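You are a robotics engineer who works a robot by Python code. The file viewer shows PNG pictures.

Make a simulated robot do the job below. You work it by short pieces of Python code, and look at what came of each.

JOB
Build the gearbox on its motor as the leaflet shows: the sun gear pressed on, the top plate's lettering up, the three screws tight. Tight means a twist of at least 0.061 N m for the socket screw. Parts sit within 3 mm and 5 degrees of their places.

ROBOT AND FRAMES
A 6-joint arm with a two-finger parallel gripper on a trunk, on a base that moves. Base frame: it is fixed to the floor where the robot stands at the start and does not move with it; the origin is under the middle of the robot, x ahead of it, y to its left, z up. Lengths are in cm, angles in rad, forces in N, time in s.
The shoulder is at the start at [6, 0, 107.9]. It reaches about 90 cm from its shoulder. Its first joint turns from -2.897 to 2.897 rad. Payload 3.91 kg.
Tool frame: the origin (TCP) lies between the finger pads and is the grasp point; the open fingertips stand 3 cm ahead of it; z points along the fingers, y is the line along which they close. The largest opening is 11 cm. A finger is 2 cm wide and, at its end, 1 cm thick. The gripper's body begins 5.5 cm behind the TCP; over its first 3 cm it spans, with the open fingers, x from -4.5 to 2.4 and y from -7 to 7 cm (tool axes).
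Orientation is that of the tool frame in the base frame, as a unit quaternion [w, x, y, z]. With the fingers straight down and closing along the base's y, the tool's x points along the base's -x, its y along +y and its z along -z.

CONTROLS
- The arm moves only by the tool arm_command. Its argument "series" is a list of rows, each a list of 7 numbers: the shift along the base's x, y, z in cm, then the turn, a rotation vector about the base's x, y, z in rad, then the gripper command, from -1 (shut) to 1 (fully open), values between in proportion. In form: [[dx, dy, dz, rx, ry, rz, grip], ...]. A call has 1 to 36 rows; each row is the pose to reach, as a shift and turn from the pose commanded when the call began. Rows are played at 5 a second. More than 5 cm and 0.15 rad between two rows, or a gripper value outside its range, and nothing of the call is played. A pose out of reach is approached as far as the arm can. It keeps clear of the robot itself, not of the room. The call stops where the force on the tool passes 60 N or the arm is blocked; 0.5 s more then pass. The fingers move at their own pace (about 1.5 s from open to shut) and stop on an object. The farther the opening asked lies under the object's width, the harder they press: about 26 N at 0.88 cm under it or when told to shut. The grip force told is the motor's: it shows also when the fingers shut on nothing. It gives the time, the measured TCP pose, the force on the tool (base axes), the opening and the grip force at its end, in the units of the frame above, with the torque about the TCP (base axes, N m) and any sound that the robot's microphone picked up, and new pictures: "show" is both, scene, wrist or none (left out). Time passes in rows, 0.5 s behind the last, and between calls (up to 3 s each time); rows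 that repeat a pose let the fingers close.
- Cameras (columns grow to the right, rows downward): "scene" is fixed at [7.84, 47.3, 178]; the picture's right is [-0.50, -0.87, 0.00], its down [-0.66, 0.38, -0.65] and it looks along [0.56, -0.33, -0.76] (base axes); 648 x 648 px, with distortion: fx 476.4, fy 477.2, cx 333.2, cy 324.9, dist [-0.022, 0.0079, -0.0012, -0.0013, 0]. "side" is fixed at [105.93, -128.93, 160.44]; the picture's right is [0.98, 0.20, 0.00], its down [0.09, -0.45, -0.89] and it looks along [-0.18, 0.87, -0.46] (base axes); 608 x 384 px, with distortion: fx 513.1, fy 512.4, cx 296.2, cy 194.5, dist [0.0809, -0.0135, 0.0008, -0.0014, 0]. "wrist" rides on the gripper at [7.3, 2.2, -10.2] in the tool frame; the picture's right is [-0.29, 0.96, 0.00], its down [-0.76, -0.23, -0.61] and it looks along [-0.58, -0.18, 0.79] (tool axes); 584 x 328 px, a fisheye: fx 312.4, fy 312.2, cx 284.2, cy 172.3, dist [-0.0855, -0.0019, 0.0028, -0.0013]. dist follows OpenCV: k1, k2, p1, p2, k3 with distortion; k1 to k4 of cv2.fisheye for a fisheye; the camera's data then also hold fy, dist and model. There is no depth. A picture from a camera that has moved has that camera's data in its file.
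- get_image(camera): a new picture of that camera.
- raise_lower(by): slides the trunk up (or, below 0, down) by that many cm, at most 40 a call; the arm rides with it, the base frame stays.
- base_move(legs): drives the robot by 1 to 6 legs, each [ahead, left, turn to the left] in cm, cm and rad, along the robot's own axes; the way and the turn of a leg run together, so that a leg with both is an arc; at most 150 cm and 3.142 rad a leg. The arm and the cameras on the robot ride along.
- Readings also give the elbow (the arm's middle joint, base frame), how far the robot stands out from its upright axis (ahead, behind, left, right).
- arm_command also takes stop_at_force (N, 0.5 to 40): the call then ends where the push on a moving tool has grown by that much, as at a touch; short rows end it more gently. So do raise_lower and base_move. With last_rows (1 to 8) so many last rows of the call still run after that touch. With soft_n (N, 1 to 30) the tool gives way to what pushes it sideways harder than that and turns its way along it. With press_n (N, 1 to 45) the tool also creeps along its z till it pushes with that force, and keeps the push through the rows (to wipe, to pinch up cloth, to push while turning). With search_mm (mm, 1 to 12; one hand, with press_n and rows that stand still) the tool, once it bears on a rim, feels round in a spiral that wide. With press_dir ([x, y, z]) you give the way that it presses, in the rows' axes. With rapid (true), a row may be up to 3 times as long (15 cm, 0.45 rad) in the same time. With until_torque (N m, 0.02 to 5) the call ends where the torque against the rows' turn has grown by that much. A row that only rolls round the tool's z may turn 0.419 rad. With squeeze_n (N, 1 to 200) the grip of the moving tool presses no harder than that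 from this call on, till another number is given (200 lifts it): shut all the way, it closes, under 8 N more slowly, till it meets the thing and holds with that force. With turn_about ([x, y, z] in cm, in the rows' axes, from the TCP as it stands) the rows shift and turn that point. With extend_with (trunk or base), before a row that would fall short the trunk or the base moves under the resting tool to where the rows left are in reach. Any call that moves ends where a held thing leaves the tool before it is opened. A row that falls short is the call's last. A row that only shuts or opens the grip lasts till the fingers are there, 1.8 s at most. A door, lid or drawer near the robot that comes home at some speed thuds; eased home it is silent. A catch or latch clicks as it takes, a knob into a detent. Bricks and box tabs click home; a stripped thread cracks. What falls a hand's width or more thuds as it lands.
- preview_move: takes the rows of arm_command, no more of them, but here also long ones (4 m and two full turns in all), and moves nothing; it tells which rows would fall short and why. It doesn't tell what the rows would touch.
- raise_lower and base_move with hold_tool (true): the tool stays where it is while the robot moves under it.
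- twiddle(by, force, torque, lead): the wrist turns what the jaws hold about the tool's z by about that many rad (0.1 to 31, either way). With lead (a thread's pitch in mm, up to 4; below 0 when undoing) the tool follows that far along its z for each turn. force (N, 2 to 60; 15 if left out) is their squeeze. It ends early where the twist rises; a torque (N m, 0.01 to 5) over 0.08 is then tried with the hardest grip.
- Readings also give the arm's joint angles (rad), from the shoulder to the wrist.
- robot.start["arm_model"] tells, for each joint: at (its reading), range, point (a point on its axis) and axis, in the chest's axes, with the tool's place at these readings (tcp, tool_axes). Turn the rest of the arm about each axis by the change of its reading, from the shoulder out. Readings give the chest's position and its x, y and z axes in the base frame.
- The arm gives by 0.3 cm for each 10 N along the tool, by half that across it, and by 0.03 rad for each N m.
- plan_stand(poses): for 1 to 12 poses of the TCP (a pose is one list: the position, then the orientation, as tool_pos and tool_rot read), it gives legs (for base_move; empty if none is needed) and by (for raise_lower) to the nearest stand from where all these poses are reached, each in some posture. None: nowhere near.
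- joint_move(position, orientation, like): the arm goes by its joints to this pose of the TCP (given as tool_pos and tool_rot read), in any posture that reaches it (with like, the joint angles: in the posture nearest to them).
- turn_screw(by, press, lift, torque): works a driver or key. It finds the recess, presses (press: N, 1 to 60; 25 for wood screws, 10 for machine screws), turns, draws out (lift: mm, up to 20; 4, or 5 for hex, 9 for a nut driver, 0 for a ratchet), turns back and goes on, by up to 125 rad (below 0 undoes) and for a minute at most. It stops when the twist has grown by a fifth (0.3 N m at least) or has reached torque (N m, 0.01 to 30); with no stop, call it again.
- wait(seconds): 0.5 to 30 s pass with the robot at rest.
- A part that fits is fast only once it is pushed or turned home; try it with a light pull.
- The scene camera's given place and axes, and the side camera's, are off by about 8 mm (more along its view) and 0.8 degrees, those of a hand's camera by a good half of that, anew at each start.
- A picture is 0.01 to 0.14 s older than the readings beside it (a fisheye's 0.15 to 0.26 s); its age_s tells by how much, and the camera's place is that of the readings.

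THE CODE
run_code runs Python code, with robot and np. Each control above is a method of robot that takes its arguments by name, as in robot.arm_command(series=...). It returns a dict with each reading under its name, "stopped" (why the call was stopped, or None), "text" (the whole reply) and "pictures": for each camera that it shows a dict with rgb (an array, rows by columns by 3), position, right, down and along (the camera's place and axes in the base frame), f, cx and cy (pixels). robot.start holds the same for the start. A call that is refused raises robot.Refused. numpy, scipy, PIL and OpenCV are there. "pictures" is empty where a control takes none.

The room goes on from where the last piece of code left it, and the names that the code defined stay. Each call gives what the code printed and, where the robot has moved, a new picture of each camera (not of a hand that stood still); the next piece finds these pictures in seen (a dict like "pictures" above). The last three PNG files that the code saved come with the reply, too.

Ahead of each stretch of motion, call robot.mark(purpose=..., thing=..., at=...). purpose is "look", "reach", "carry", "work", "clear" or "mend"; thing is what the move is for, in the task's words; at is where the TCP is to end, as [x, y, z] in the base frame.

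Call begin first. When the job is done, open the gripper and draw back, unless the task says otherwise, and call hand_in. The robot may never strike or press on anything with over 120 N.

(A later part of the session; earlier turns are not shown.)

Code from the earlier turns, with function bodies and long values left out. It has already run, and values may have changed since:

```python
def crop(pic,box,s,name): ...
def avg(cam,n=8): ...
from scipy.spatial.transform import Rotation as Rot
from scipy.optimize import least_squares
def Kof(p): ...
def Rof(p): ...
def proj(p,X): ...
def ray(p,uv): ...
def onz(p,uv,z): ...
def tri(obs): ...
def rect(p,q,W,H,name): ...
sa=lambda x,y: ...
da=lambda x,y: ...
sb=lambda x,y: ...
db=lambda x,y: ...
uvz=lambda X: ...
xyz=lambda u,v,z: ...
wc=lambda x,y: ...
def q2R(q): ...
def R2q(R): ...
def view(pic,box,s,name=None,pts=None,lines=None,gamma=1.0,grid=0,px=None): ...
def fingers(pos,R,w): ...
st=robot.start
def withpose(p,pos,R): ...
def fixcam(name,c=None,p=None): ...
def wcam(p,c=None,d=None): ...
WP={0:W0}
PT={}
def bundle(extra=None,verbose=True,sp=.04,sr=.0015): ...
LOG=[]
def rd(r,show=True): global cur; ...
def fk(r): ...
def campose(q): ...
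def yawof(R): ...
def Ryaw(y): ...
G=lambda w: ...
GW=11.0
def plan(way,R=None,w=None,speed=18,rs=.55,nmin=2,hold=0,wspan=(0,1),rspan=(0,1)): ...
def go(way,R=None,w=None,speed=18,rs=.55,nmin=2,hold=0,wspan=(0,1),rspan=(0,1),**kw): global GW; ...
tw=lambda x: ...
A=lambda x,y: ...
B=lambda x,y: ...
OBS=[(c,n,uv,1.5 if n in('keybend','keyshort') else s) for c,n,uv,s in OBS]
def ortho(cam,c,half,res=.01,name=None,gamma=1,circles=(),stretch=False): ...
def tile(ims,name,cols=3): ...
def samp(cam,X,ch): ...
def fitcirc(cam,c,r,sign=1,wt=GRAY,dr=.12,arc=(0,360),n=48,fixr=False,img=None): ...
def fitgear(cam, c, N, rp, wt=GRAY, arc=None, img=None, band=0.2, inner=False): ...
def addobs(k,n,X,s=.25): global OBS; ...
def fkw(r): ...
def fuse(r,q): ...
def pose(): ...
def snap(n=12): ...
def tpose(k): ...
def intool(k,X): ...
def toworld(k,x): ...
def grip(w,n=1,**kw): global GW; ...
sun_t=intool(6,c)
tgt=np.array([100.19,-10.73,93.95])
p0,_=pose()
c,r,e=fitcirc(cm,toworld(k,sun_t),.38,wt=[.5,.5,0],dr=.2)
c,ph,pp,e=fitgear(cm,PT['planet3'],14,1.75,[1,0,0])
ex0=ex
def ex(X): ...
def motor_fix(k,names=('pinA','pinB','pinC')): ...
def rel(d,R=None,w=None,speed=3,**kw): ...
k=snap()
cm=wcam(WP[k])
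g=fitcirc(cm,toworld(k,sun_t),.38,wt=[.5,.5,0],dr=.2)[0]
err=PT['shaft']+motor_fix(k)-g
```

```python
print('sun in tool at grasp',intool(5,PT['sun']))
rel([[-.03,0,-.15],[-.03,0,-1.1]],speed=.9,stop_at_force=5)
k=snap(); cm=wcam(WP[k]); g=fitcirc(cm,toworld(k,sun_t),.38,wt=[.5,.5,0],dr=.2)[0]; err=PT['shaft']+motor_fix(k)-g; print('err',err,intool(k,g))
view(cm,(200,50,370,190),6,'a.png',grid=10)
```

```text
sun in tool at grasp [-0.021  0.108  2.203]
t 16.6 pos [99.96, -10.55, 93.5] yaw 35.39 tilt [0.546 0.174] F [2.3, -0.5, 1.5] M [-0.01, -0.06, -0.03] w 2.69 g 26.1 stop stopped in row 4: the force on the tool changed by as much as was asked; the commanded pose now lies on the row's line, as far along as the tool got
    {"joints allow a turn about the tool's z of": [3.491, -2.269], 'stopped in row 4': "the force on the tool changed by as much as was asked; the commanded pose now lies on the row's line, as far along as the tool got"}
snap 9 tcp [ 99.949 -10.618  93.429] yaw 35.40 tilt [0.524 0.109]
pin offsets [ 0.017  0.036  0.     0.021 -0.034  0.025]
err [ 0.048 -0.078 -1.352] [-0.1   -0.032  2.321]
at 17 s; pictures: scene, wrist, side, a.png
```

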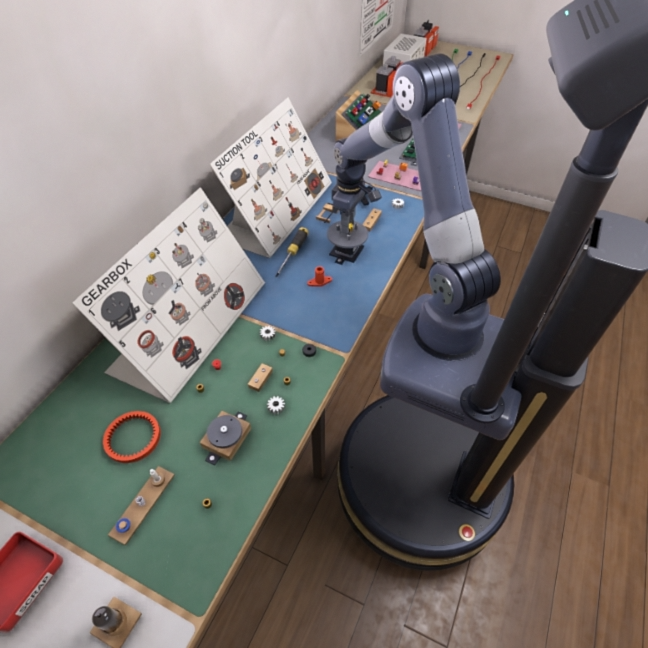

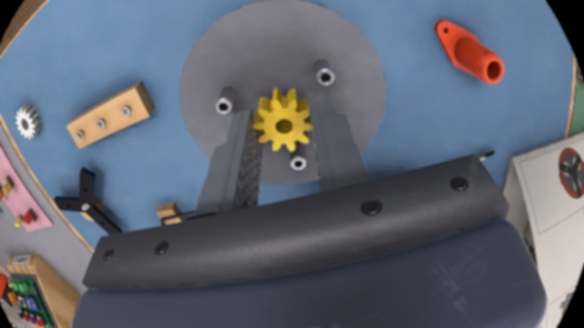

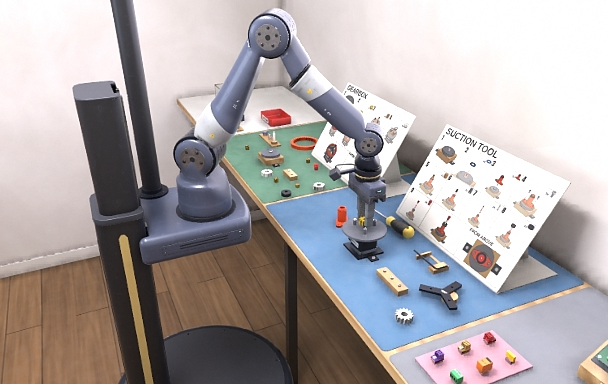

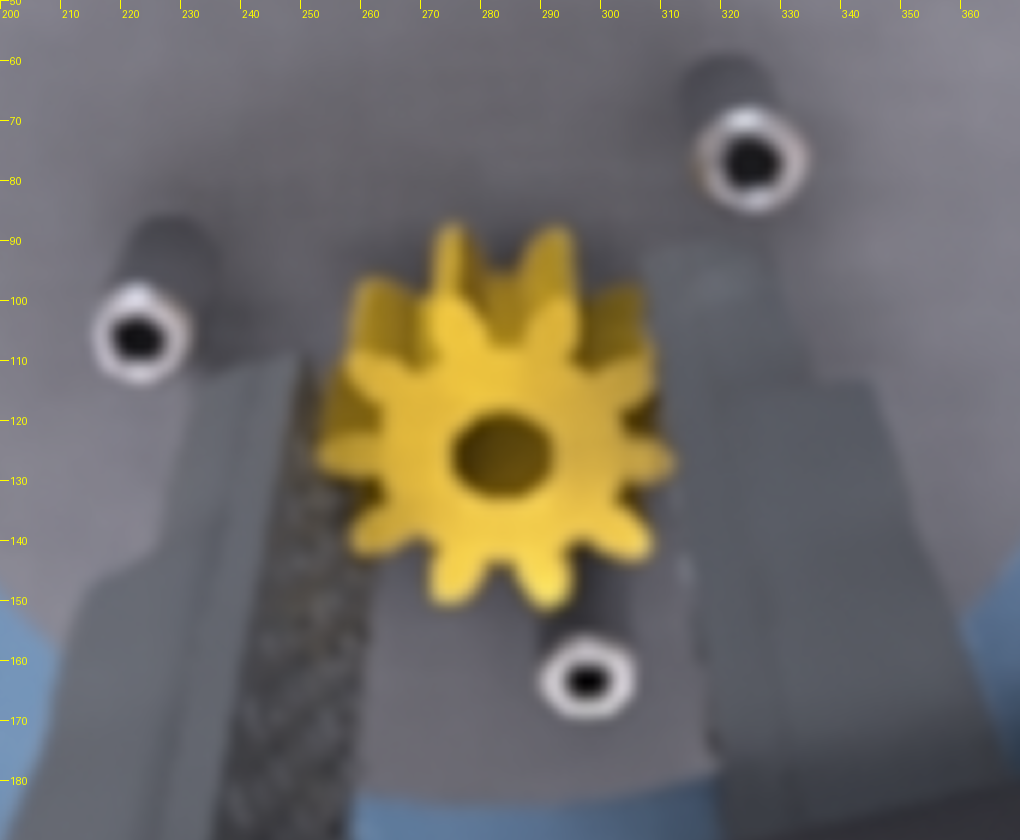

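```python
def rd(r,show=True):
    global cur
    cur=r; LOG.append({k:v for k,v in r.items() if k!='pictures'})
    R=q2R(r['tool_rot'])
    print('t',r['clock'],'pos',r['tool_pos'],'yaw %.2f'%yawof(R),'tilt',np.degrees(R.apply([0,0,1])[:2]),'F',r['force'],'M',r['moment'],'w',r['width'],'g',r['grip_force'],'q6',r['joint angles'][-1],'stop',r['stopped'])
    ex_=[l for l in r['text'].split('\n') if l.split(':')[0] not in st and not l.startswith(('joints allow','stopped in'))]
    if ex_: print('   ',ex_)
    return r
robot.mark(purpose='work',thing='sun gear',at=[100.0,-10.68,92.2])
r=rd(robot.arm_command(series=[[0,0,0,0,0,0,-1]]*3,press_n=22,search_mm=2))
k=snap(); cm=wcam(WP[k]); g=fitcirc(cm,toworld(k,sun_t),.38,wt=[.5,.5,0],dr=.2)[0]; print(g,intool(k,g))
view(cm,(200,50,370,190),6,'a.png',grid=10,pts=[PT[n] for n in('pinA','pinB','pinC')])
```

```text
t 20.5 pos [100.0, -10.72, 92.04] yaw 35.39 tilt [-0.764 -0.244] F [-2.1, -0.8, 1.7] M [-0.02, -0.01, 0.0] w 2.69 g 26.0 q6 -0.59 stop stopped in row 3: it sank and bears again, or is held from two sides; the commanded pose is now the measured one
    ['mean force: [0.85, -1.5, 8.04]', 'the tool went since the first touch: [0.14, -0.01, -1.33]', 'heard: snap']
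snap 10 tcp [100.098 -10.745  92.087] yaw 35.32 tilt [-0.698 -0.272]
[100.208 -10.715  89.764] [-0.136 -0.046  2.321]
at 20 s; pictures: scene, wrist, side, a.png
```

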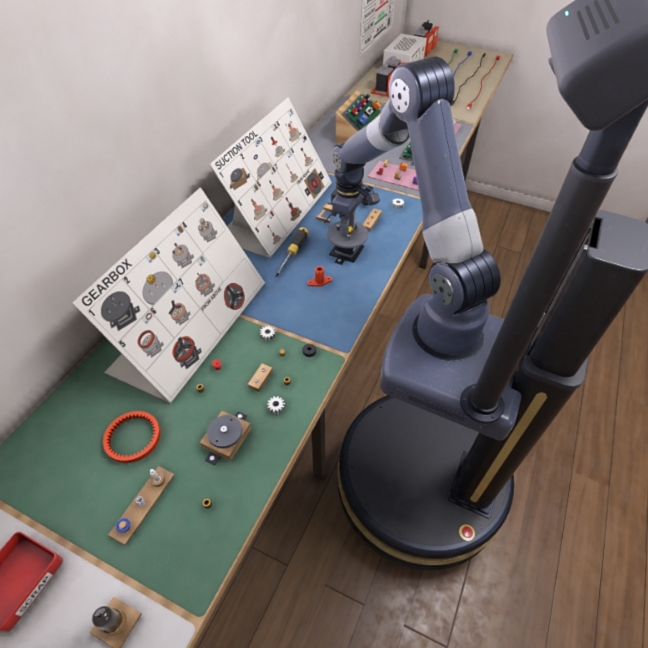

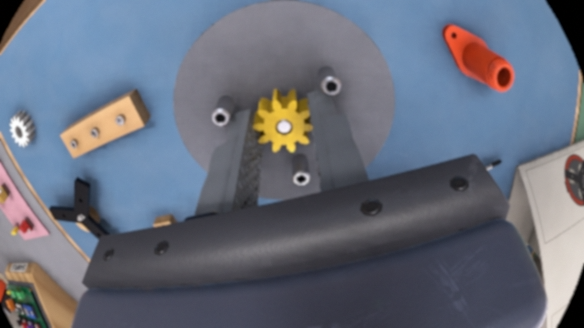

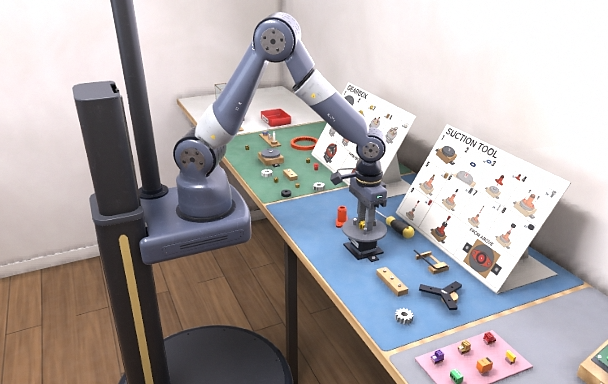

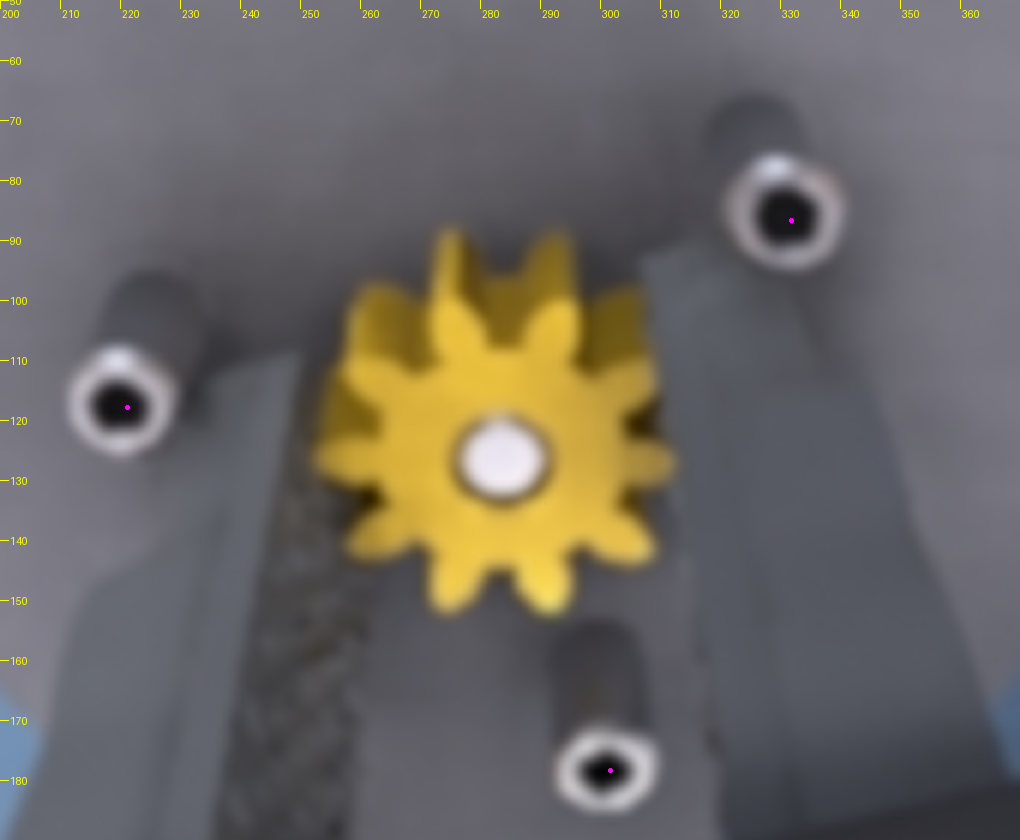

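```python
robot.mark(purpose='work',thing='sun gear',at=[100.05,-10.7,92.2])
r=rd(robot.arm_command(series=[[0,0,.12,0,0,0,-1],[0,0,.22,0,0,0,-1],[0,0,.22,0,0,0,-1],[0,0,.22,0,0,0,-1]]))
k=snap(); cm=wcam(WP[k]); view(cm,(200,50,370,190),6,'a.png',grid=10,pts=[PT[n] for n in('pinA','pinB','pinC')])
```

```text
t 21.3 pos [100.0, -10.72, 92.04] yaw 35.39 tilt [-0.764 -0.244] F [-2.1, -0.6, -5.6] M [-0.03, 0.0, 0.0] w 2.69 g 26.2 q6 -0.59 stop None
    ['mean force: [-1.61, -0.84, -4.99]']
snap 11 tcp [100.063 -10.744  92.067] yaw 35.33 tilt [-0.753 -0.276]
at 21 s; pictures: scene, wrist, side, a.png
```

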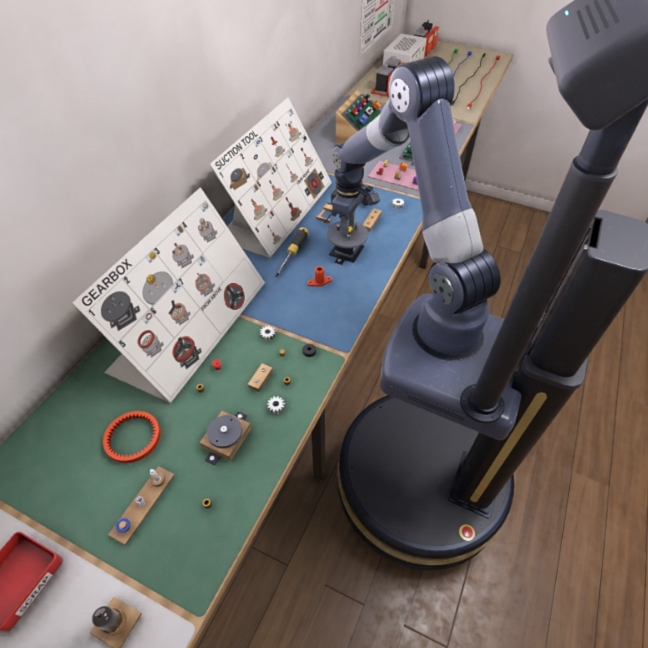

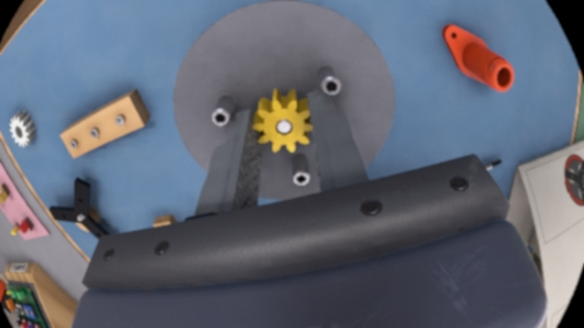

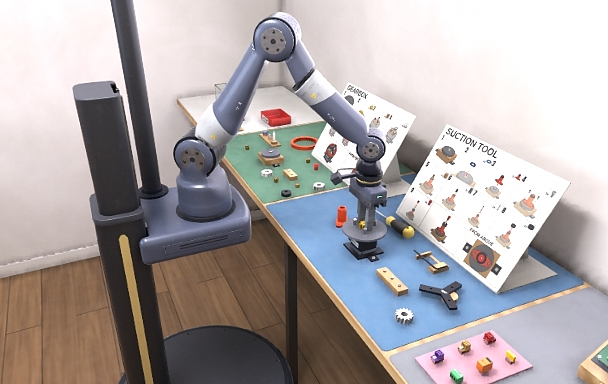

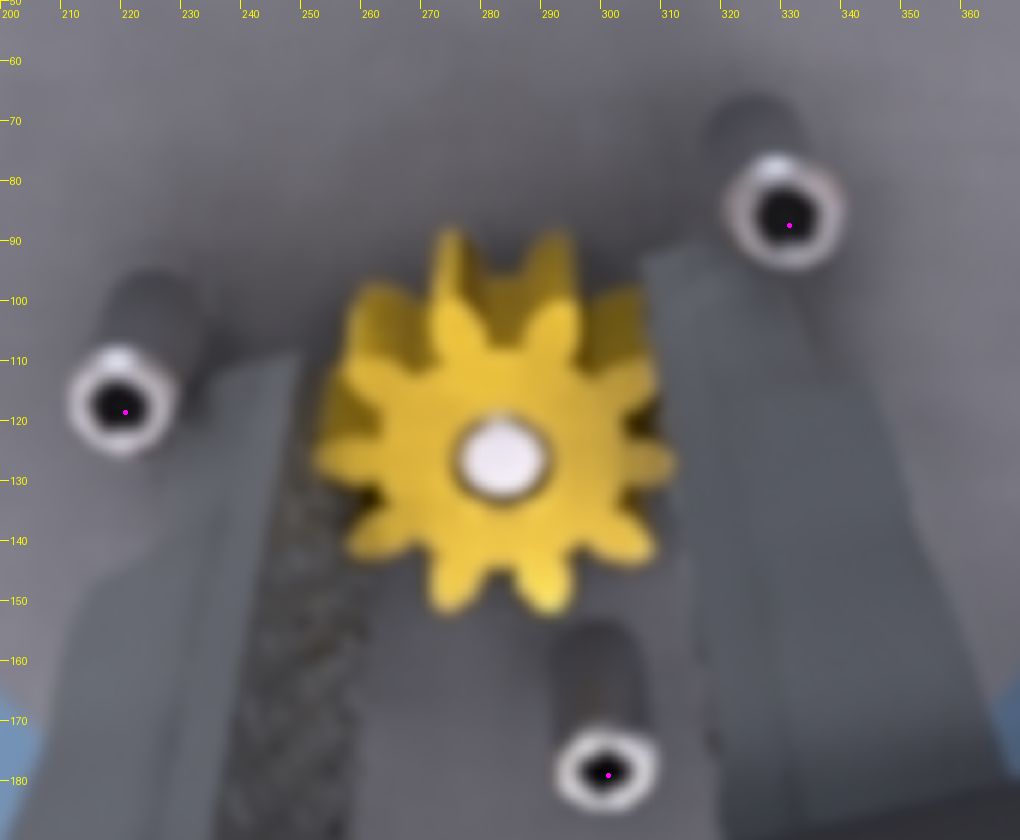

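```python
for n in('pinA','pinB','pinC'): addobs(k,n,fitcirc(cm,PT[n],.2,dr=.18)[0])
addobs(k,'shaft',fitcirc(cm,PT['shaft'],.32,-1,wt=[0,0,1],dr=.15)[0])
robot.mark(purpose='clear',thing='sun gear',at=[100.05,-10.7,95])
r=rd(robot.arm_command(series=[[0,0,-.1,0,0,0,G(3.4)]])); GW=3.4
robot.mark(purpose='reach',thing='first bushing',at=[67.06,24.93,85.3])
p0,_=pose(); t=np.r_[PT['b3'][:2],87.6]
go([p0+[0,0,2.2],p0+[-3,3,5],[84,7,98],t+[3,-3,6],t+[0,0,1.5],t],50,2.8,speed=17,hold=1,wspan=(.3,.8),rspan=(.2,.9))
k=snap(); cm=wcam(WP[k]); view(cm,(230,50,340,150),9,'a.png',grid=10,pts=[PT['b3']])
```

```text
t 22.7 pos [100.23, -10.65, 91.97] yaw 35.39 tilt [-0.764 -0.244] F [-0.7, -0.3, -0.1] M [0.06, 0.01, 0.03] w 3.39 g 0.0 q6 -0.59 stop None
t 28.2 pos [67.08, 24.88, 87.63] yaw 49.80 tilt [-0.056 -0.152] F [-0.4, -0.1, 0.2] M [-0.02, -0.01, -0.03] w 2.76 g 0.0 q6 0.408 stop None
snap 12 tcp [67.121 24.766 87.664] yaw 49.75 tilt [ 0.06  -0.156]
at 28 s; pictures: scene, wrist, side, a.png
```

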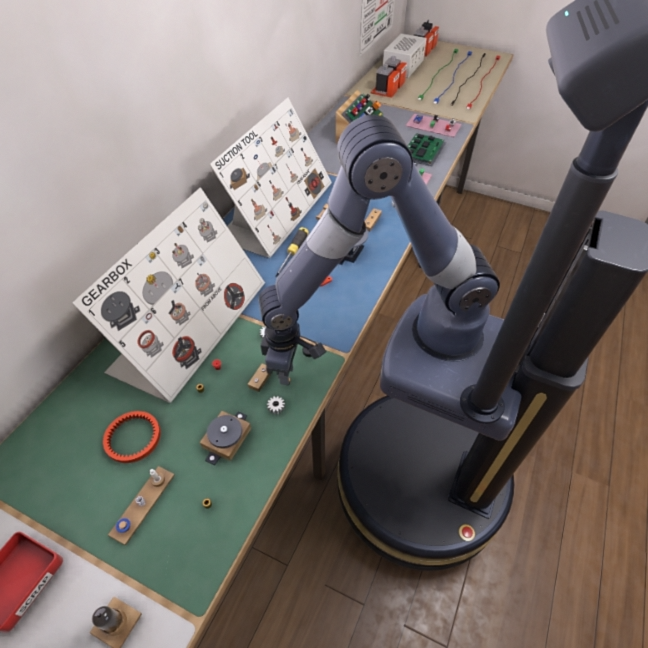

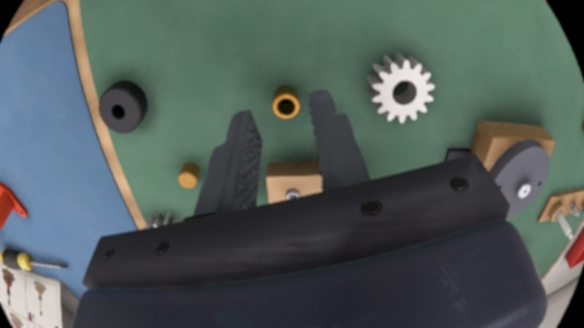

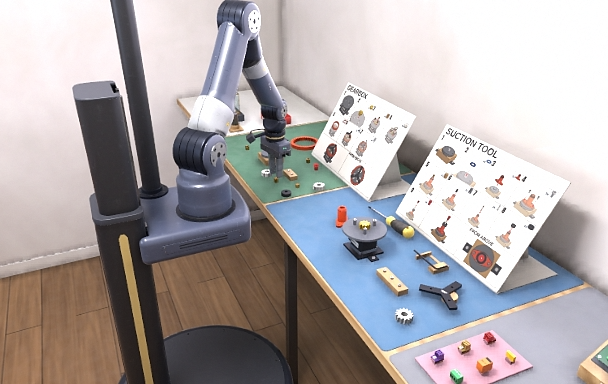

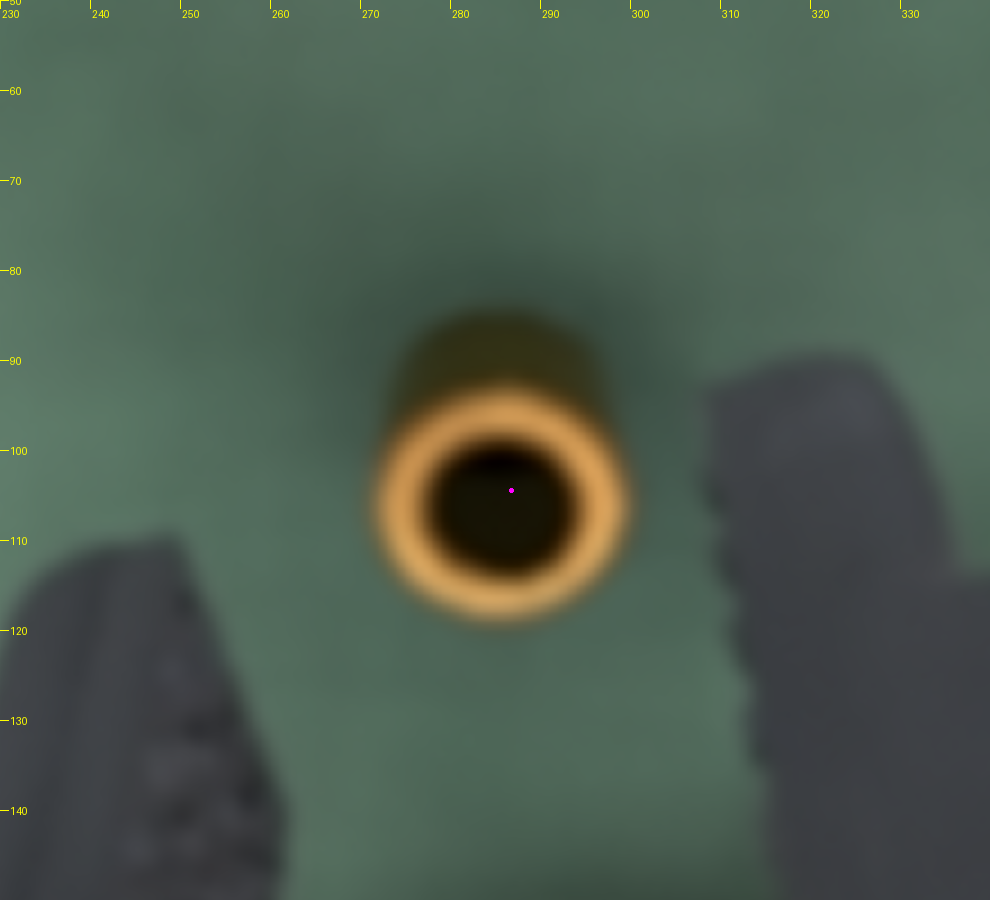

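```python
RED=[1,0,0]
def fitbush(cm,X):
    a=fitcirc(cm,X,.5,1,RED,dr=.25); a=fitcirc(cm,a[0],.5,1,RED,dr=.12); b=fitcirc(cm,a[0],.75,-1,RED,dr=.12); print('bush',a,b); return (a[0]+b[0])/2
c=fitbush(cm,PT['b3']); addobs(k,'b3',c)
c,ph,pp,e=fitgear(cm,PT['planet1'],14,1.75,RED); print(c,ph,pp,e); addobs(k,'planet1',c)
print('planet bore',fitcirc(cm,c,.75,1,RED))
addobs(k,'black',fitcirc(cm,PT['black'],.4,1,dr=.25)[0],.5)
def ex(X): return np.r_[ex0(X),(X['rh0'][2]-X['rh1'][2])/.01,(X['sun'][2]-X['planet1'][2])/.02,(X['b3'][2]-X['planet1'][2])/.05]
bundle(ex,sp=.07,sr=.002)
view(wcam(WP[k]),(260,40,450,140),6.5,'a.png',lines=[PT['b3']+np.array([[.72*np.cos(a),.72*np.sin(a),-h] for a in np.linspace(0,6.3,40)]) for h in (0,1.2)]+[PT['planet1']+np.array([[2*np.cos(a),2*np.sin(a),-h] for a in np.linspace(0,6.3,40)]) for h in (0,1.2)])
```

```text
bush (array([67.199, 24.94 , 83.061]), np.float64(0.47464428374947215), np.float64(0.004443312952594591)) (array([67.192, 24.93 , 83.061]), np.float64(0.7315144907509733), np.float64(0.006373522210167626))
[62.585 29.854 83.127] 12.443499153674926 [1.729 0.209 0.041] 0.08528553304906794
planet bore (array([62.596, 29.863, 83.127]), np.float64(0.7394758300981581), np.float64(0.0038311891692074385))
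cost 30.250020434661664
scene [ 1.575 -0.521 -2.089] [-0.691  0.342 -0.962] +- [0.217 0.316 0.249] [0.119 0.16  0.104]
side [0.295 0.105 0.16 ] [-0.257 -0.148  0.452] +- [0.34  0.249 0.288] [0.103 0.131 0.119]
wrist [-0.365 -0.163 -0.496] [-0.48   0.257  0.202] +- [0.085 0.076 0.103] [0.16  0.111 0.101]
b1 [49.194 50.838 83.178] uv [13.071 69.525] +- [0.14  0.168 0.132]
b2 [74.918 43.119 83.178] uv [-8.092 86.061] +- [0.143 0.147 0.132]
b3 [67.097 24.903 83.178] uv [-18.441  69.153] +- [0.098 0.097 0.131]
black [72.57  16.179 83.033] uv [-28.724  68.579] +- [0.118 0.1   0.152]
brass [75.116 22.352 82.961] uv [-25.157  74.224] +- [0.134 0.129 0.168]
keybend [118.943 -18.055  83.288] uv [-83.459  86.649] +- [0.351 0.447 0.418]
keyshort [121.682 -16.305  83.158] uv [-83.613  89.896] +- [0.354 0.449 0.422]
keytip [113.45  -10.683  83.115] uv [-74.268  86.425] +- [0.137 0.115 0.177]
leg [72.579 13.611 -0.004] uv [-30.825  67.103] +- [0.598 0.508 0.1  ]
pinA [102.539  -8.96   90.211] uv [-66.558  78.515] +- [0.098 0.085 0.123]
pinB [100.371 -13.713  90.21 ] uv [-69.185  73.999] +- [0.094 0.084 0.123]
pinC [97.335 -9.465 90.21 ] uv [-63.963  73.976] +- [0.089 0.081 0.123]
planet1 [62.541 29.817 83.192] uv [-11.798  68.273] +- [0.097 0.109 0.123]
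planet2 [82.277 22.903 83.192] uv [-28.845  80.387] +- [0.103 0.112 0.124]
planet3 [111.255 -36.695  83.191] uv [-94.231  69.604] +- [0.13  0.123 0.123]
redtop [92.527  2.536 86.67 ] uv [-51.39   76.986] +- [0.094 0.086 0.119]
rh0 [91.965 -0.105 82.34 ] uv [-53.221  75.001] +- [0.094 0.086 0.121]
rh1 [93.088  5.168 82.34 ] uv [-49.566  78.964] +- [0.1   0.088 0.122]
scr1 [106.282 -22.014  83.699] uv [-79.374  74.028] +- [0.122 0.109 0.143]
scr2 [108.141 -24.58   83.699] uv [-82.544  74.062] +- [0.125 0.113 0.143]
scr3 [110.    -27.162  83.698] uv [-85.725  74.088] +- [0.129 0.118 0.143]
shaft [100.082 -10.713  89.906] uv [-66.568  75.497] +- [0.093 0.082 0.126]
sun [88.47  10.041 83.196] uv [-42.921  78.011] +- [0.096 0.086 0.123]
at 28 s; pictures: a.png
```

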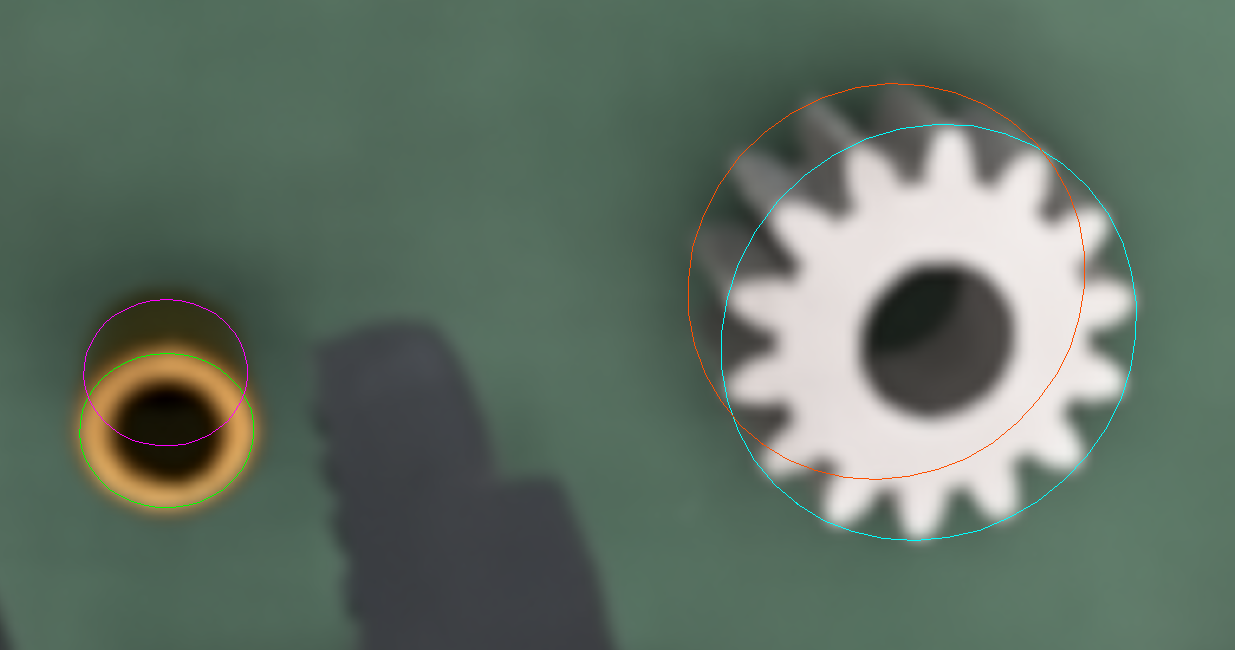

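```python
ZB=83.27
def bush_pick(k,name):
    cm=wcam(WP[k]); X=PT[name].copy(); X[2]=ZB; c=fitbush(cm,X); p,_=tpose(k); d=c-p
    rel([[d[0],d[1],-1.0],[d[0],d[1],85.4-p[2]]],None,2.4,speed=5)
    grip(0,1)
    k=snap(); cm=wcam(WP[k]); c=fitbush(cm,np.r_[tpose(k)[0][:2],ZB]); bt=intool(k,c); print('in tool',bt); return bt
def carry(tgt,yaw,speed=17,zc=97):
    p0,_=pose(); d=tgt-p0; d[2]=0; L=np.linalg.norm(d); e=d/L
    mid=(p0+tgt)/2; mid[2]=zc
    return go([p0+[0,0,2.5],p0+e*2.5+[0,0,6.5],mid,tgt-e*2+[0,0,2.3],tgt+[0,0,.8],tgt],yaw,speed=speed,hold=1,rspan=(.12,.85))
bt=bush_pick(k,'b3')
def over(pin,bt,yaw,gap):
    t=PT[pin]+[0,0,gap]-Ryaw(yaw).apply(bt); return t
tgt=over('pinA',bt,35.5,1.27+1.3)
robot.mark(purpose='carry',thing='first bushing',at=[float(tgt[0]),float(tgt[1]),92.1])
carry(tgt,35.5)
k=snap(); cm=wcam(WP[k]); view(cm,(180,0,400,170),5.5,'a.png',grid=10,pts=[PT[n] for n in('pinA','pinB','pinC','shaft')])
```

```text
bush (array([67.065, 24.885, 83.27 ]), np.float64(0.4674314647939642), np.float64(0.00441148081269932)) (array([67.058, 24.875, 83.27 ]), np.float64(0.7204312856092079), np.float64(0.006208548178640139))
t 29.2 pos [66.83, 25.1, 85.69] yaw 49.80 tilt [ 0.096 -0.208] F [-0.1, 0.0, 0.0] M [0.01, 0.0, 0.02] w 2.48 g 0.1 q6 0.415 stop None
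t 29.8 pos [66.8, 24.99, 85.65] yaw 49.80 tilt [ 0.096 -0.208] F [-0.2, 0.2, 0.0] M [0.02, 0.0, -0.02] w 1.39 g 25.9 q6 0.419 stop None
    ['mean force: [-0.14, 0.0, 0.07]']
snap 13 tcp [66.825 24.922 85.57 ] yaw 49.75 tilt [ 0.147 -0.262]
bush (array([66.924, 25.004, 83.27 ]), np.float64(0.4764838391559874), np.float64(0.005023530478679857)) (array([66.926, 25.006, 83.27 ]), np.float64(0.7077399932156394), np.float64(0.006580078757232877))
in tool [-0.133 -0.011  2.3  ]
t 35.3 pos [102.43, -8.84, 95.29] yaw 35.89 tilt [0.257 0.324] F [-0.3, 0.1, -0.7] M [-0.02, 0.01, -0.02] w 1.39 g 26.5 q6 -0.571 stop None
snap 14 tcp [102.47   -8.855  95.297] yaw 35.83 tilt [0.292 0.226]
at 35 s; pictures: scene, wrist, side, a.png
```

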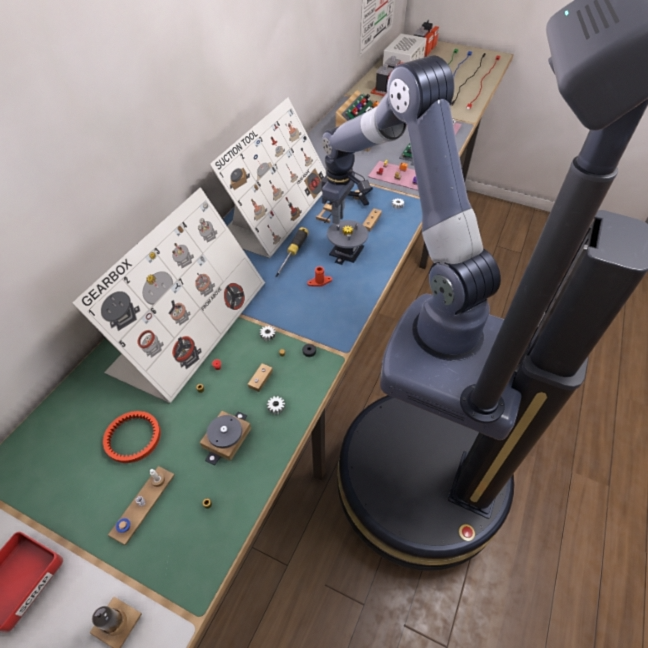

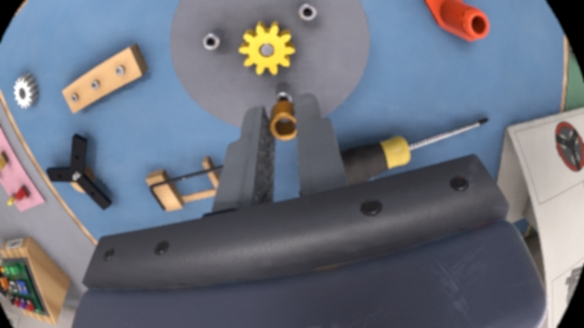

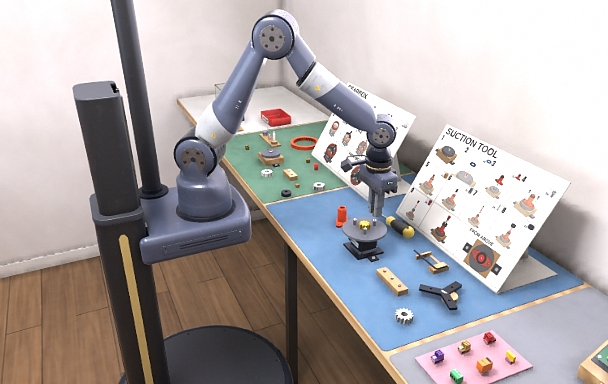

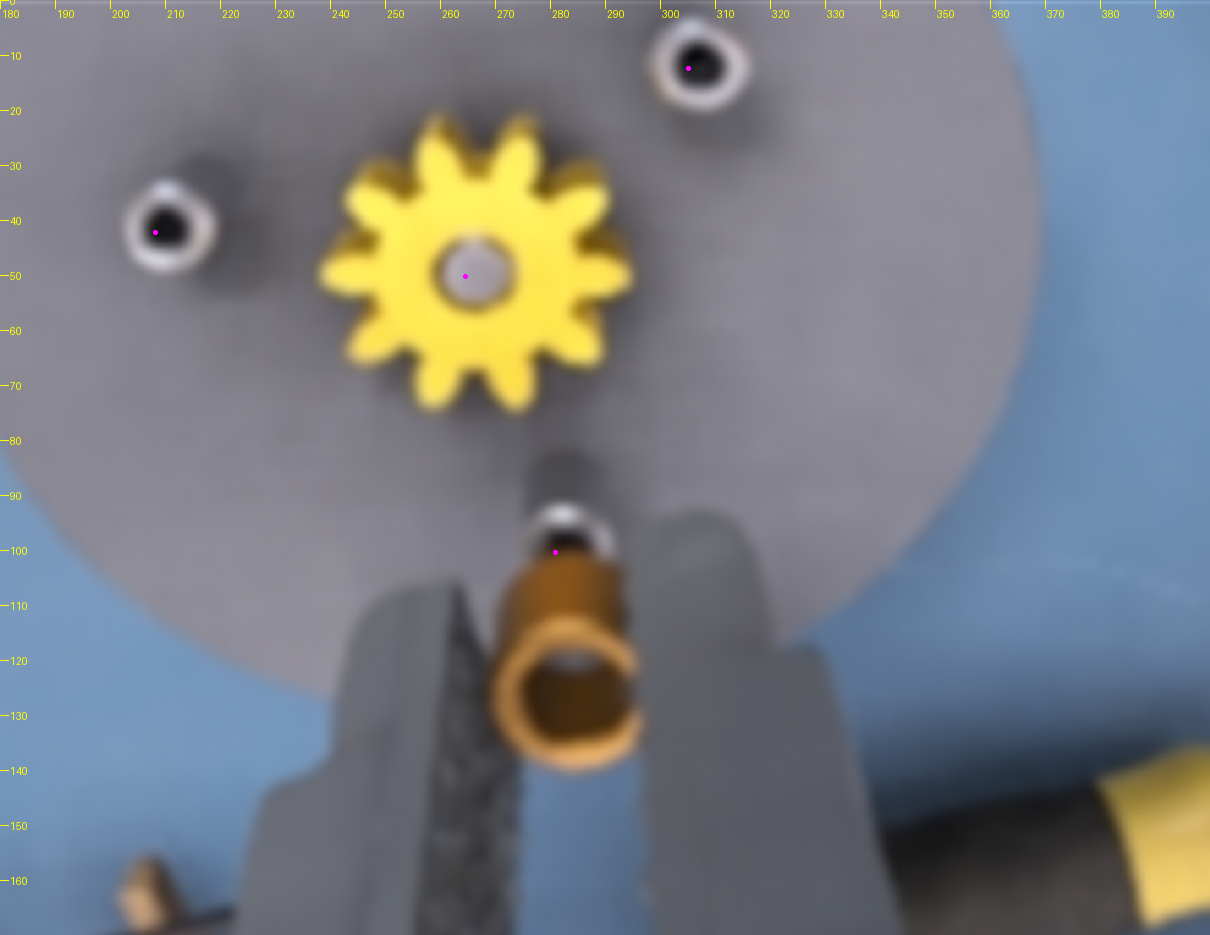

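```python
def solve_pose(k,obs,sp=.08,sr=.002):
    q=WP[k]
    def res(d):
        cm=wcam(q,None,d); return np.r_[((proj(cm,[o[0] for o in obs])-np.array([o[1] for o in obs]))/np.array([o[2] for o in obs])[:,None]).ravel(),d[:3]/sp,d[3:]/sr]
    s=least_squares(res,np.zeros(6),x_scale=[.1]*3+[.002]*3,loss='soft_l1',f_scale=2); q['d']=s.x
    print('locate d',s.x[:3],np.degrees(s.x[3:]),'res',s.fun[:-6].round(1)); return wcam(q)
SUNTOP=np.r_[PT['shaft'][:2],89.92]
def locate(k,pins=(),bush=(),planets=(),sun=True,far=True):
    WP[k]['d']=np.zeros(6); cm=wcam(WP[k]); obs=[]; info={}
    ins=lambda X,m: (lambda uv: m<uv[1]<300 and 20<uv[0]<560)(proj(cm,X)[0])
    off=np.zeros(3)
    if sun:
        c,ph,pp,e=fitgear(cm,SUNTOP,10,1.25,[1,0,-1]); obs.append((SUNTOP,proj(cm,c)[0],.2)); info['sun']=ph; off=c-SUNTOP
    for n in pins:
        if ins(PT[n],6): obs.append((PT[n],proj(cm,fitcirc(cm,PT[n]+off,.2,dr=.18)[0])[0],.25))
    if far and ins(PT['redtop'],14): obs.append((PT['redtop'],proj(cm,fitcirc(cm,PT['redtop']+off,.7,wt=[1,0,0],dr=.25)[0])[0],.8))
    print(info)
    return solve_pose(k,obs)
def bush_err(k,pin,bt):
    cm=wcam(WP[k]); y=yawof(WP[k]['tR']); arc=(y+150,y+390)
    a=fitcirc(cm,toworld(k,bt),.48,1,RED,arc=arc); b=fitcirc(cm,a[0],.71,-1,[1,0,0],arc=arc); print(intool(k,a[0]),a[1],intool(k,b[0]),b[1])
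    t=intool(k,(a[0]+b[0])/2); bot=toworld(k,t+[0,0,1.27]); e=PT[pin]-bot; print('err',e); return e
locate(k,['pinB','pinC']); e=bush_err(k,'pinA',bt)
rel([[e[0],e[1],-.5],[e[0],e[1],e[2]+.25]],35.5,speed=2.5,hold=1)
k=snap(); locate(k,['pinB','pinC']); e=bush_err(k,'pinA',bt)
```

```text
{'sun': np.float64(35.28618324931769)}
locate d [ 0.07  -0.077  0.029] [-0.032 -0.036  0.015] res [-0.   2.8  0.  -1.1 -0.1 -1.  -0.7 -0.3]
[-0.111  0.021  2.3  ] 0.4923606637830468 [-0.136  0.012  2.3  ] 0.7194209985676926
err [-0.111 -0.126 -1.546]
t 36.5 pos [102.49, -8.9, 93.99] yaw 35.28 tilt [-0.258 -0.323] F [-1.9, -0.3, 3.8] M [-0.01, 0.07, 0.01] w 1.39 g 26.5 q6 -0.555 stop None
snap 15 tcp [102.542  -8.958  93.946] yaw 35.20 tilt [-0.174 -0.287]
{'sun': np.float64(35.195676445320856)}
locate d [-0.055 -0.05   0.006] [-0.013 -0.014  0.03 ] res [ 0.1  2.6  0.2 -1.1 -0.3 -1.2 -0.3 -0.5]
[-0.111 -0.004  2.3  ] 0.4588334972956271 [-0.134  0.011  2.3  ] 0.7204633521190015
err [-0.035 -0.007 -0.17 ]
at 37 s; pictures: scene, wrist, side
```

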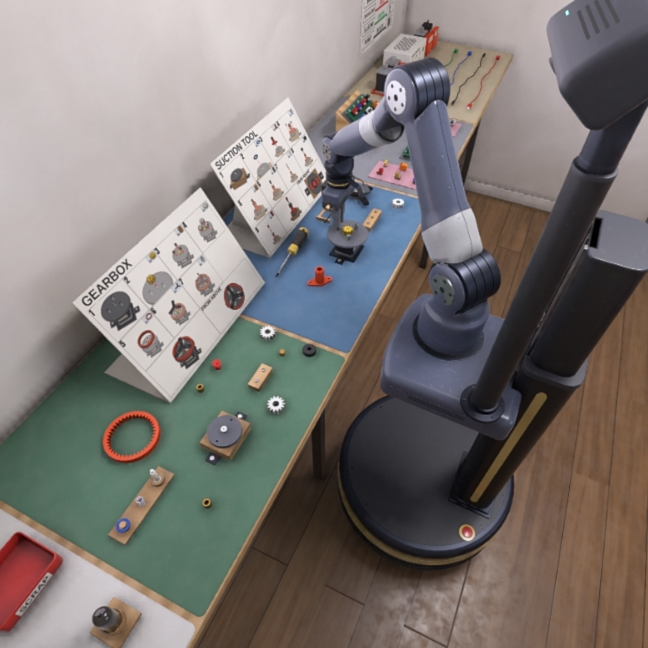

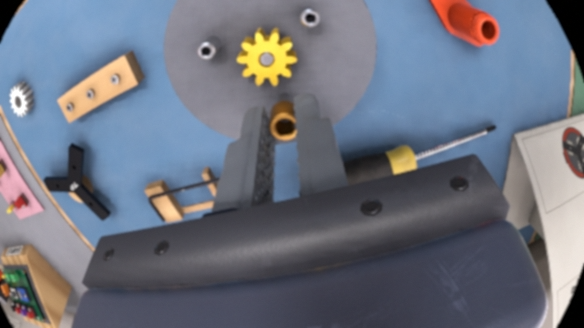

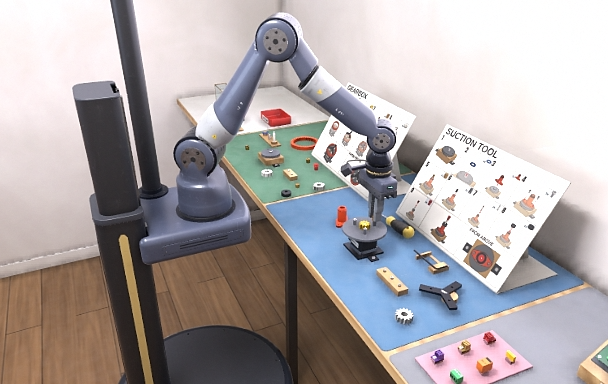

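```python
r=rd(robot.arm_command(series=[[0,0,0,0,0,0,-1]]*2,press_n=9,search_mm=2))
k=snap(); cm=locate(k,['pinB','pinC']); e=bush_err(k,'pinA',bt)
view(cm,(180,0,400,170),5.5,'a.png',grid=10,pts=[PT[n] for n in('pinA','pinB','pinC','shaft')])
```

```text
t 39.2 pos [102.43, -9.04, 92.34] yaw 35.38 tilt [0.293 0.214] F [-1.7, -1.0, 1.7] M [-0.04, 0.02, -0.01] w 1.39 g 25.8 q6 -0.565 stop stopped in row 2: it sank and bears again, or is held from two sides; the commanded pose is now the measured one
    ['mean force: [-1.65, -0.64, 3.78]', 'the tool went since the first touch: [-0.04, -0.03, -1.58]']
snap 16 tcp [102.497  -9.06   92.338] yaw 35.30 tilt [0.23  0.187]
{'sun': np.float64(35.24050386606643)}
locate d [-0.07   0.023  0.024] [-0.016 -0.02   0.023] res [ 0.2  2.3 -0.  -1.  -0.1 -1.  -0.5 -0.7]
[-0.02  -0.018  2.3  ] 0.4291916204386474 [-0.114  0.046  2.3  ] 0.7621484162594495
err [0.05  0.016 1.419]
at 39 s; pictures: scene, wrist, side, a.png
```

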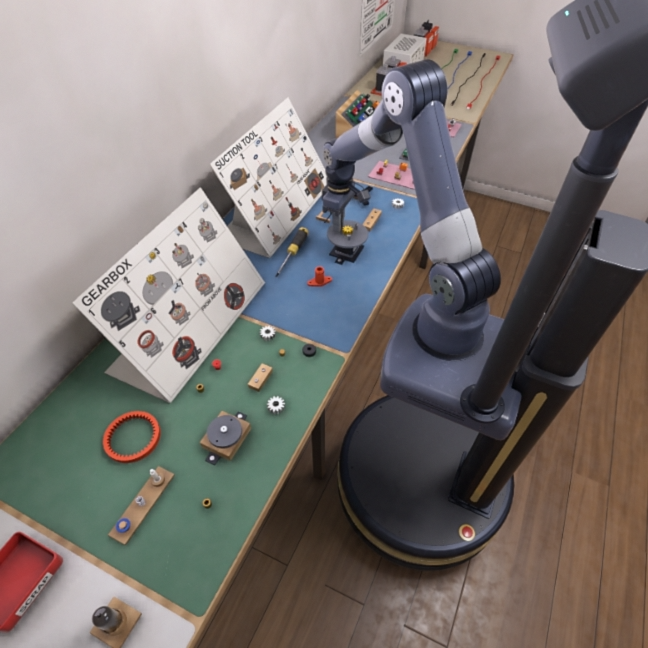

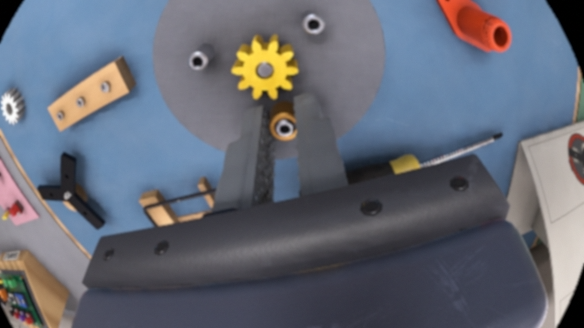

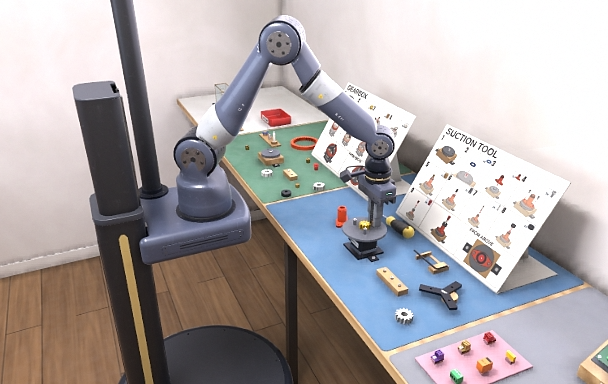

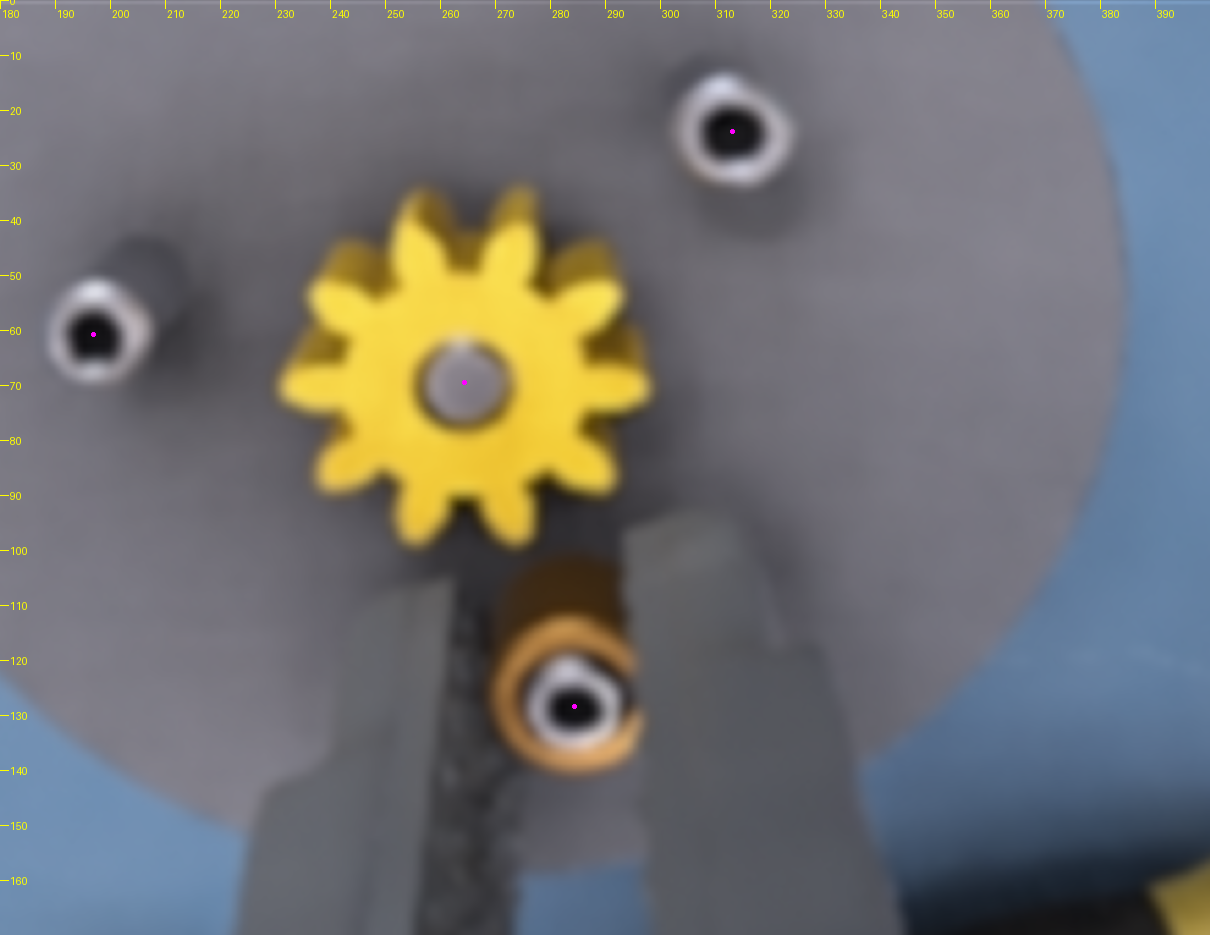

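```python
for kk in (14,15,16):
    cm=wcam(WP[kk]); addobs(kk,'suntop',fitgear(cm,SUNTOP,10,1.25,[1,0,-1])[0],.2); addobs(kk,'redtop',fitcirc(cm,PT['redtop'],.7,wt=[1,0,0],dr=.25)[0],.8)
    for n in ['pinB','pinC']+(['pinA'] if kk==16 else []): addobs(kk,n,fitcirc(cm,PT[n],.2,dr=.18)[0])
    addobs(kk,'planet3',fitgear(cm,PT['planet3'],14,1.75,RED)[0],.6)
PT['suntop']=SUNTOP.copy()
ex1=ex
def ex(X): return np.r_[ex1(X),(X['suntop']-X['shaft'])[:2]/.005,[(np.linalg.norm((X[n]-X['shaft'])[:2])-3)/.005 for n in('pinA','pinB','pinC')]]
bundle(ex,sp=.07,sr=.002); SUNTOP=PT['suntop'].copy()
def leave(thing,wopen):
    p,_=pose(); robot.mark(purpose='clear',thing=thing,at=[float(p[0]),float(p[1]),float(p[2]+3)]); grip(wopen)
def travel(t,yaw,w,thing,zend,zc=98,speed=17):
    robot.mark(purpose='reach',thing=thing,at=[float(t[0]),float(t[1]),zend])
    p0,_=pose(); d=t-p0; d[2]=0; e=d/np.linalg.norm(d); mid=(p0+t)/2; mid[2]=zc
    return go([p0+[0,0,2.2],p0+e*3.5+[0,0,4.8],mid,t-e*3+[0,0,5.5],t+[0,0,1.5],t],yaw,w,speed=speed,hold=1,wspan=(.3,.8),rspan=(.2,.9))
leave('first bushing',2.3)
travel(np.r_[PT['b2'][:2],87.6],35.5,2.6,'second bushing',85.4)
k=snap(); cm=wcam(WP[k]); view(cm,(230,50,340,150),9,'a.png',grid=10,pts=[PT['b2']])
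```

```text
cost 34.91831211700759
scene [ 1.532 -0.592 -2.111] [-0.679  0.304 -0.965] +- [0.21  0.31  0.247] [0.117 0.156 0.102]
side [0.249 0.174 0.214] [-0.279 -0.14   0.419] +- [0.313 0.237 0.284] [0.101 0.126 0.115]
wrist [-0.366 -0.161 -0.487] [-0.469  0.266  0.177] +- [0.083 0.075 0.103] [0.145 0.101 0.091]
b1 [49.184 50.812 83.188] uv [13.055 69.502] +- [0.138 0.165 0.128]
b2 [74.908 43.105 83.188] uv [-8.097 86.045] +- [0.141 0.145 0.128]
b3 [67.089 24.895 83.189] uv [-18.443  69.141] +- [0.097 0.096 0.127]
black [72.561 16.181 83.045] uv [-28.717  68.573] +- [0.117 0.099 0.15 ]
brass [75.107 22.345 82.979] uv [-25.157  74.212] +- [0.133 0.128 0.165]
keybend [118.927 -18.021  83.33 ] uv [-83.422  86.656] +- [0.347 0.446 0.415]
keyshort [121.666 -16.271  83.201] uv [-83.576  89.903] +- [0.351 0.448 0.419]
keytip [113.427 -10.657  83.153] uv [-74.234  86.421] +- [0.129 0.111 0.171]
leg [72.609 13.622 -0.004] uv [-30.833  67.134] +- [0.591 0.507 0.1  ]
pinA [102.505  -8.955  90.267] uv [-66.534  78.49 ] +- [0.085 0.081 0.109]
pinB [100.35  -13.684  90.265] uv [-69.148  73.999] +- [0.085 0.079 0.109]
pinC [97.329 -9.457 90.265] uv [-63.953  73.975] +- [0.084 0.078 0.109]
planet1 [62.536 29.8   83.203] uv [-11.809  68.259] +- [0.096 0.107 0.119]
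planet2 [82.274 22.891 83.203] uv [-28.852  80.377] +- [0.102 0.11  0.12 ]
planet3 [111.252 -36.641  83.202] uv [-94.185  69.633] +- [0.116 0.112 0.119]
redtop [92.527  2.548 86.681] uv [-51.381  76.992] +- [0.09  0.084 0.116]
rh0 [91.969 -0.096 82.349] uv [-53.216  75.009] +- [0.091 0.084 0.12 ]
rh1 [93.088  5.175 82.349] uv [-49.56   78.968] +- [0.098 0.086 0.121]
scr1 [106.268 -21.979  83.734] uv [-79.338  74.037] +- [0.112 0.104 0.137]
scr2 [108.126 -24.542  83.734] uv [-82.503  74.073] +- [0.115 0.107 0.137]
scr3 [109.985 -27.12   83.733] uv [-85.681  74.1  ] +- [0.118 0.111 0.137]
shaft [100.061 -10.699  89.961] uv [-66.545  75.488] +- [0.085 0.079 0.112]
sun [88.469 10.043 83.207] uv [-42.918  78.01 ] +- [0.094 0.085 0.119]
suntop [100.061 -10.701  89.847] uv [-66.547  75.487] +- [0.085 0.079 0.113]
t 40.1 pos [102.41, -9.01, 92.23] yaw 35.38 tilt [0.183 0.179] F [0.1, 0.2, 0.1] M [0.01, 0.02, -0.03] w 2.27 g 0.0 q6 -0.565 stop None
    ['mean force: [-0.02, -0.08, 0.38]']
t 46.3 pos [74.93, 43.09, 87.72] yaw 35.28 tilt [ 0.506 -0.08 ] F [-0.7, 0.7, 0.0] M [-0.02, -0.04, -0.02] w 2.6 g 0.1 q6 0.627 stop None
snap 17 tcp [74.99  43.009 87.726] yaw 35.23 tilt [ 0.409 -0.141]
at 46 s; pictures: scene, wrist, side, a.png
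```

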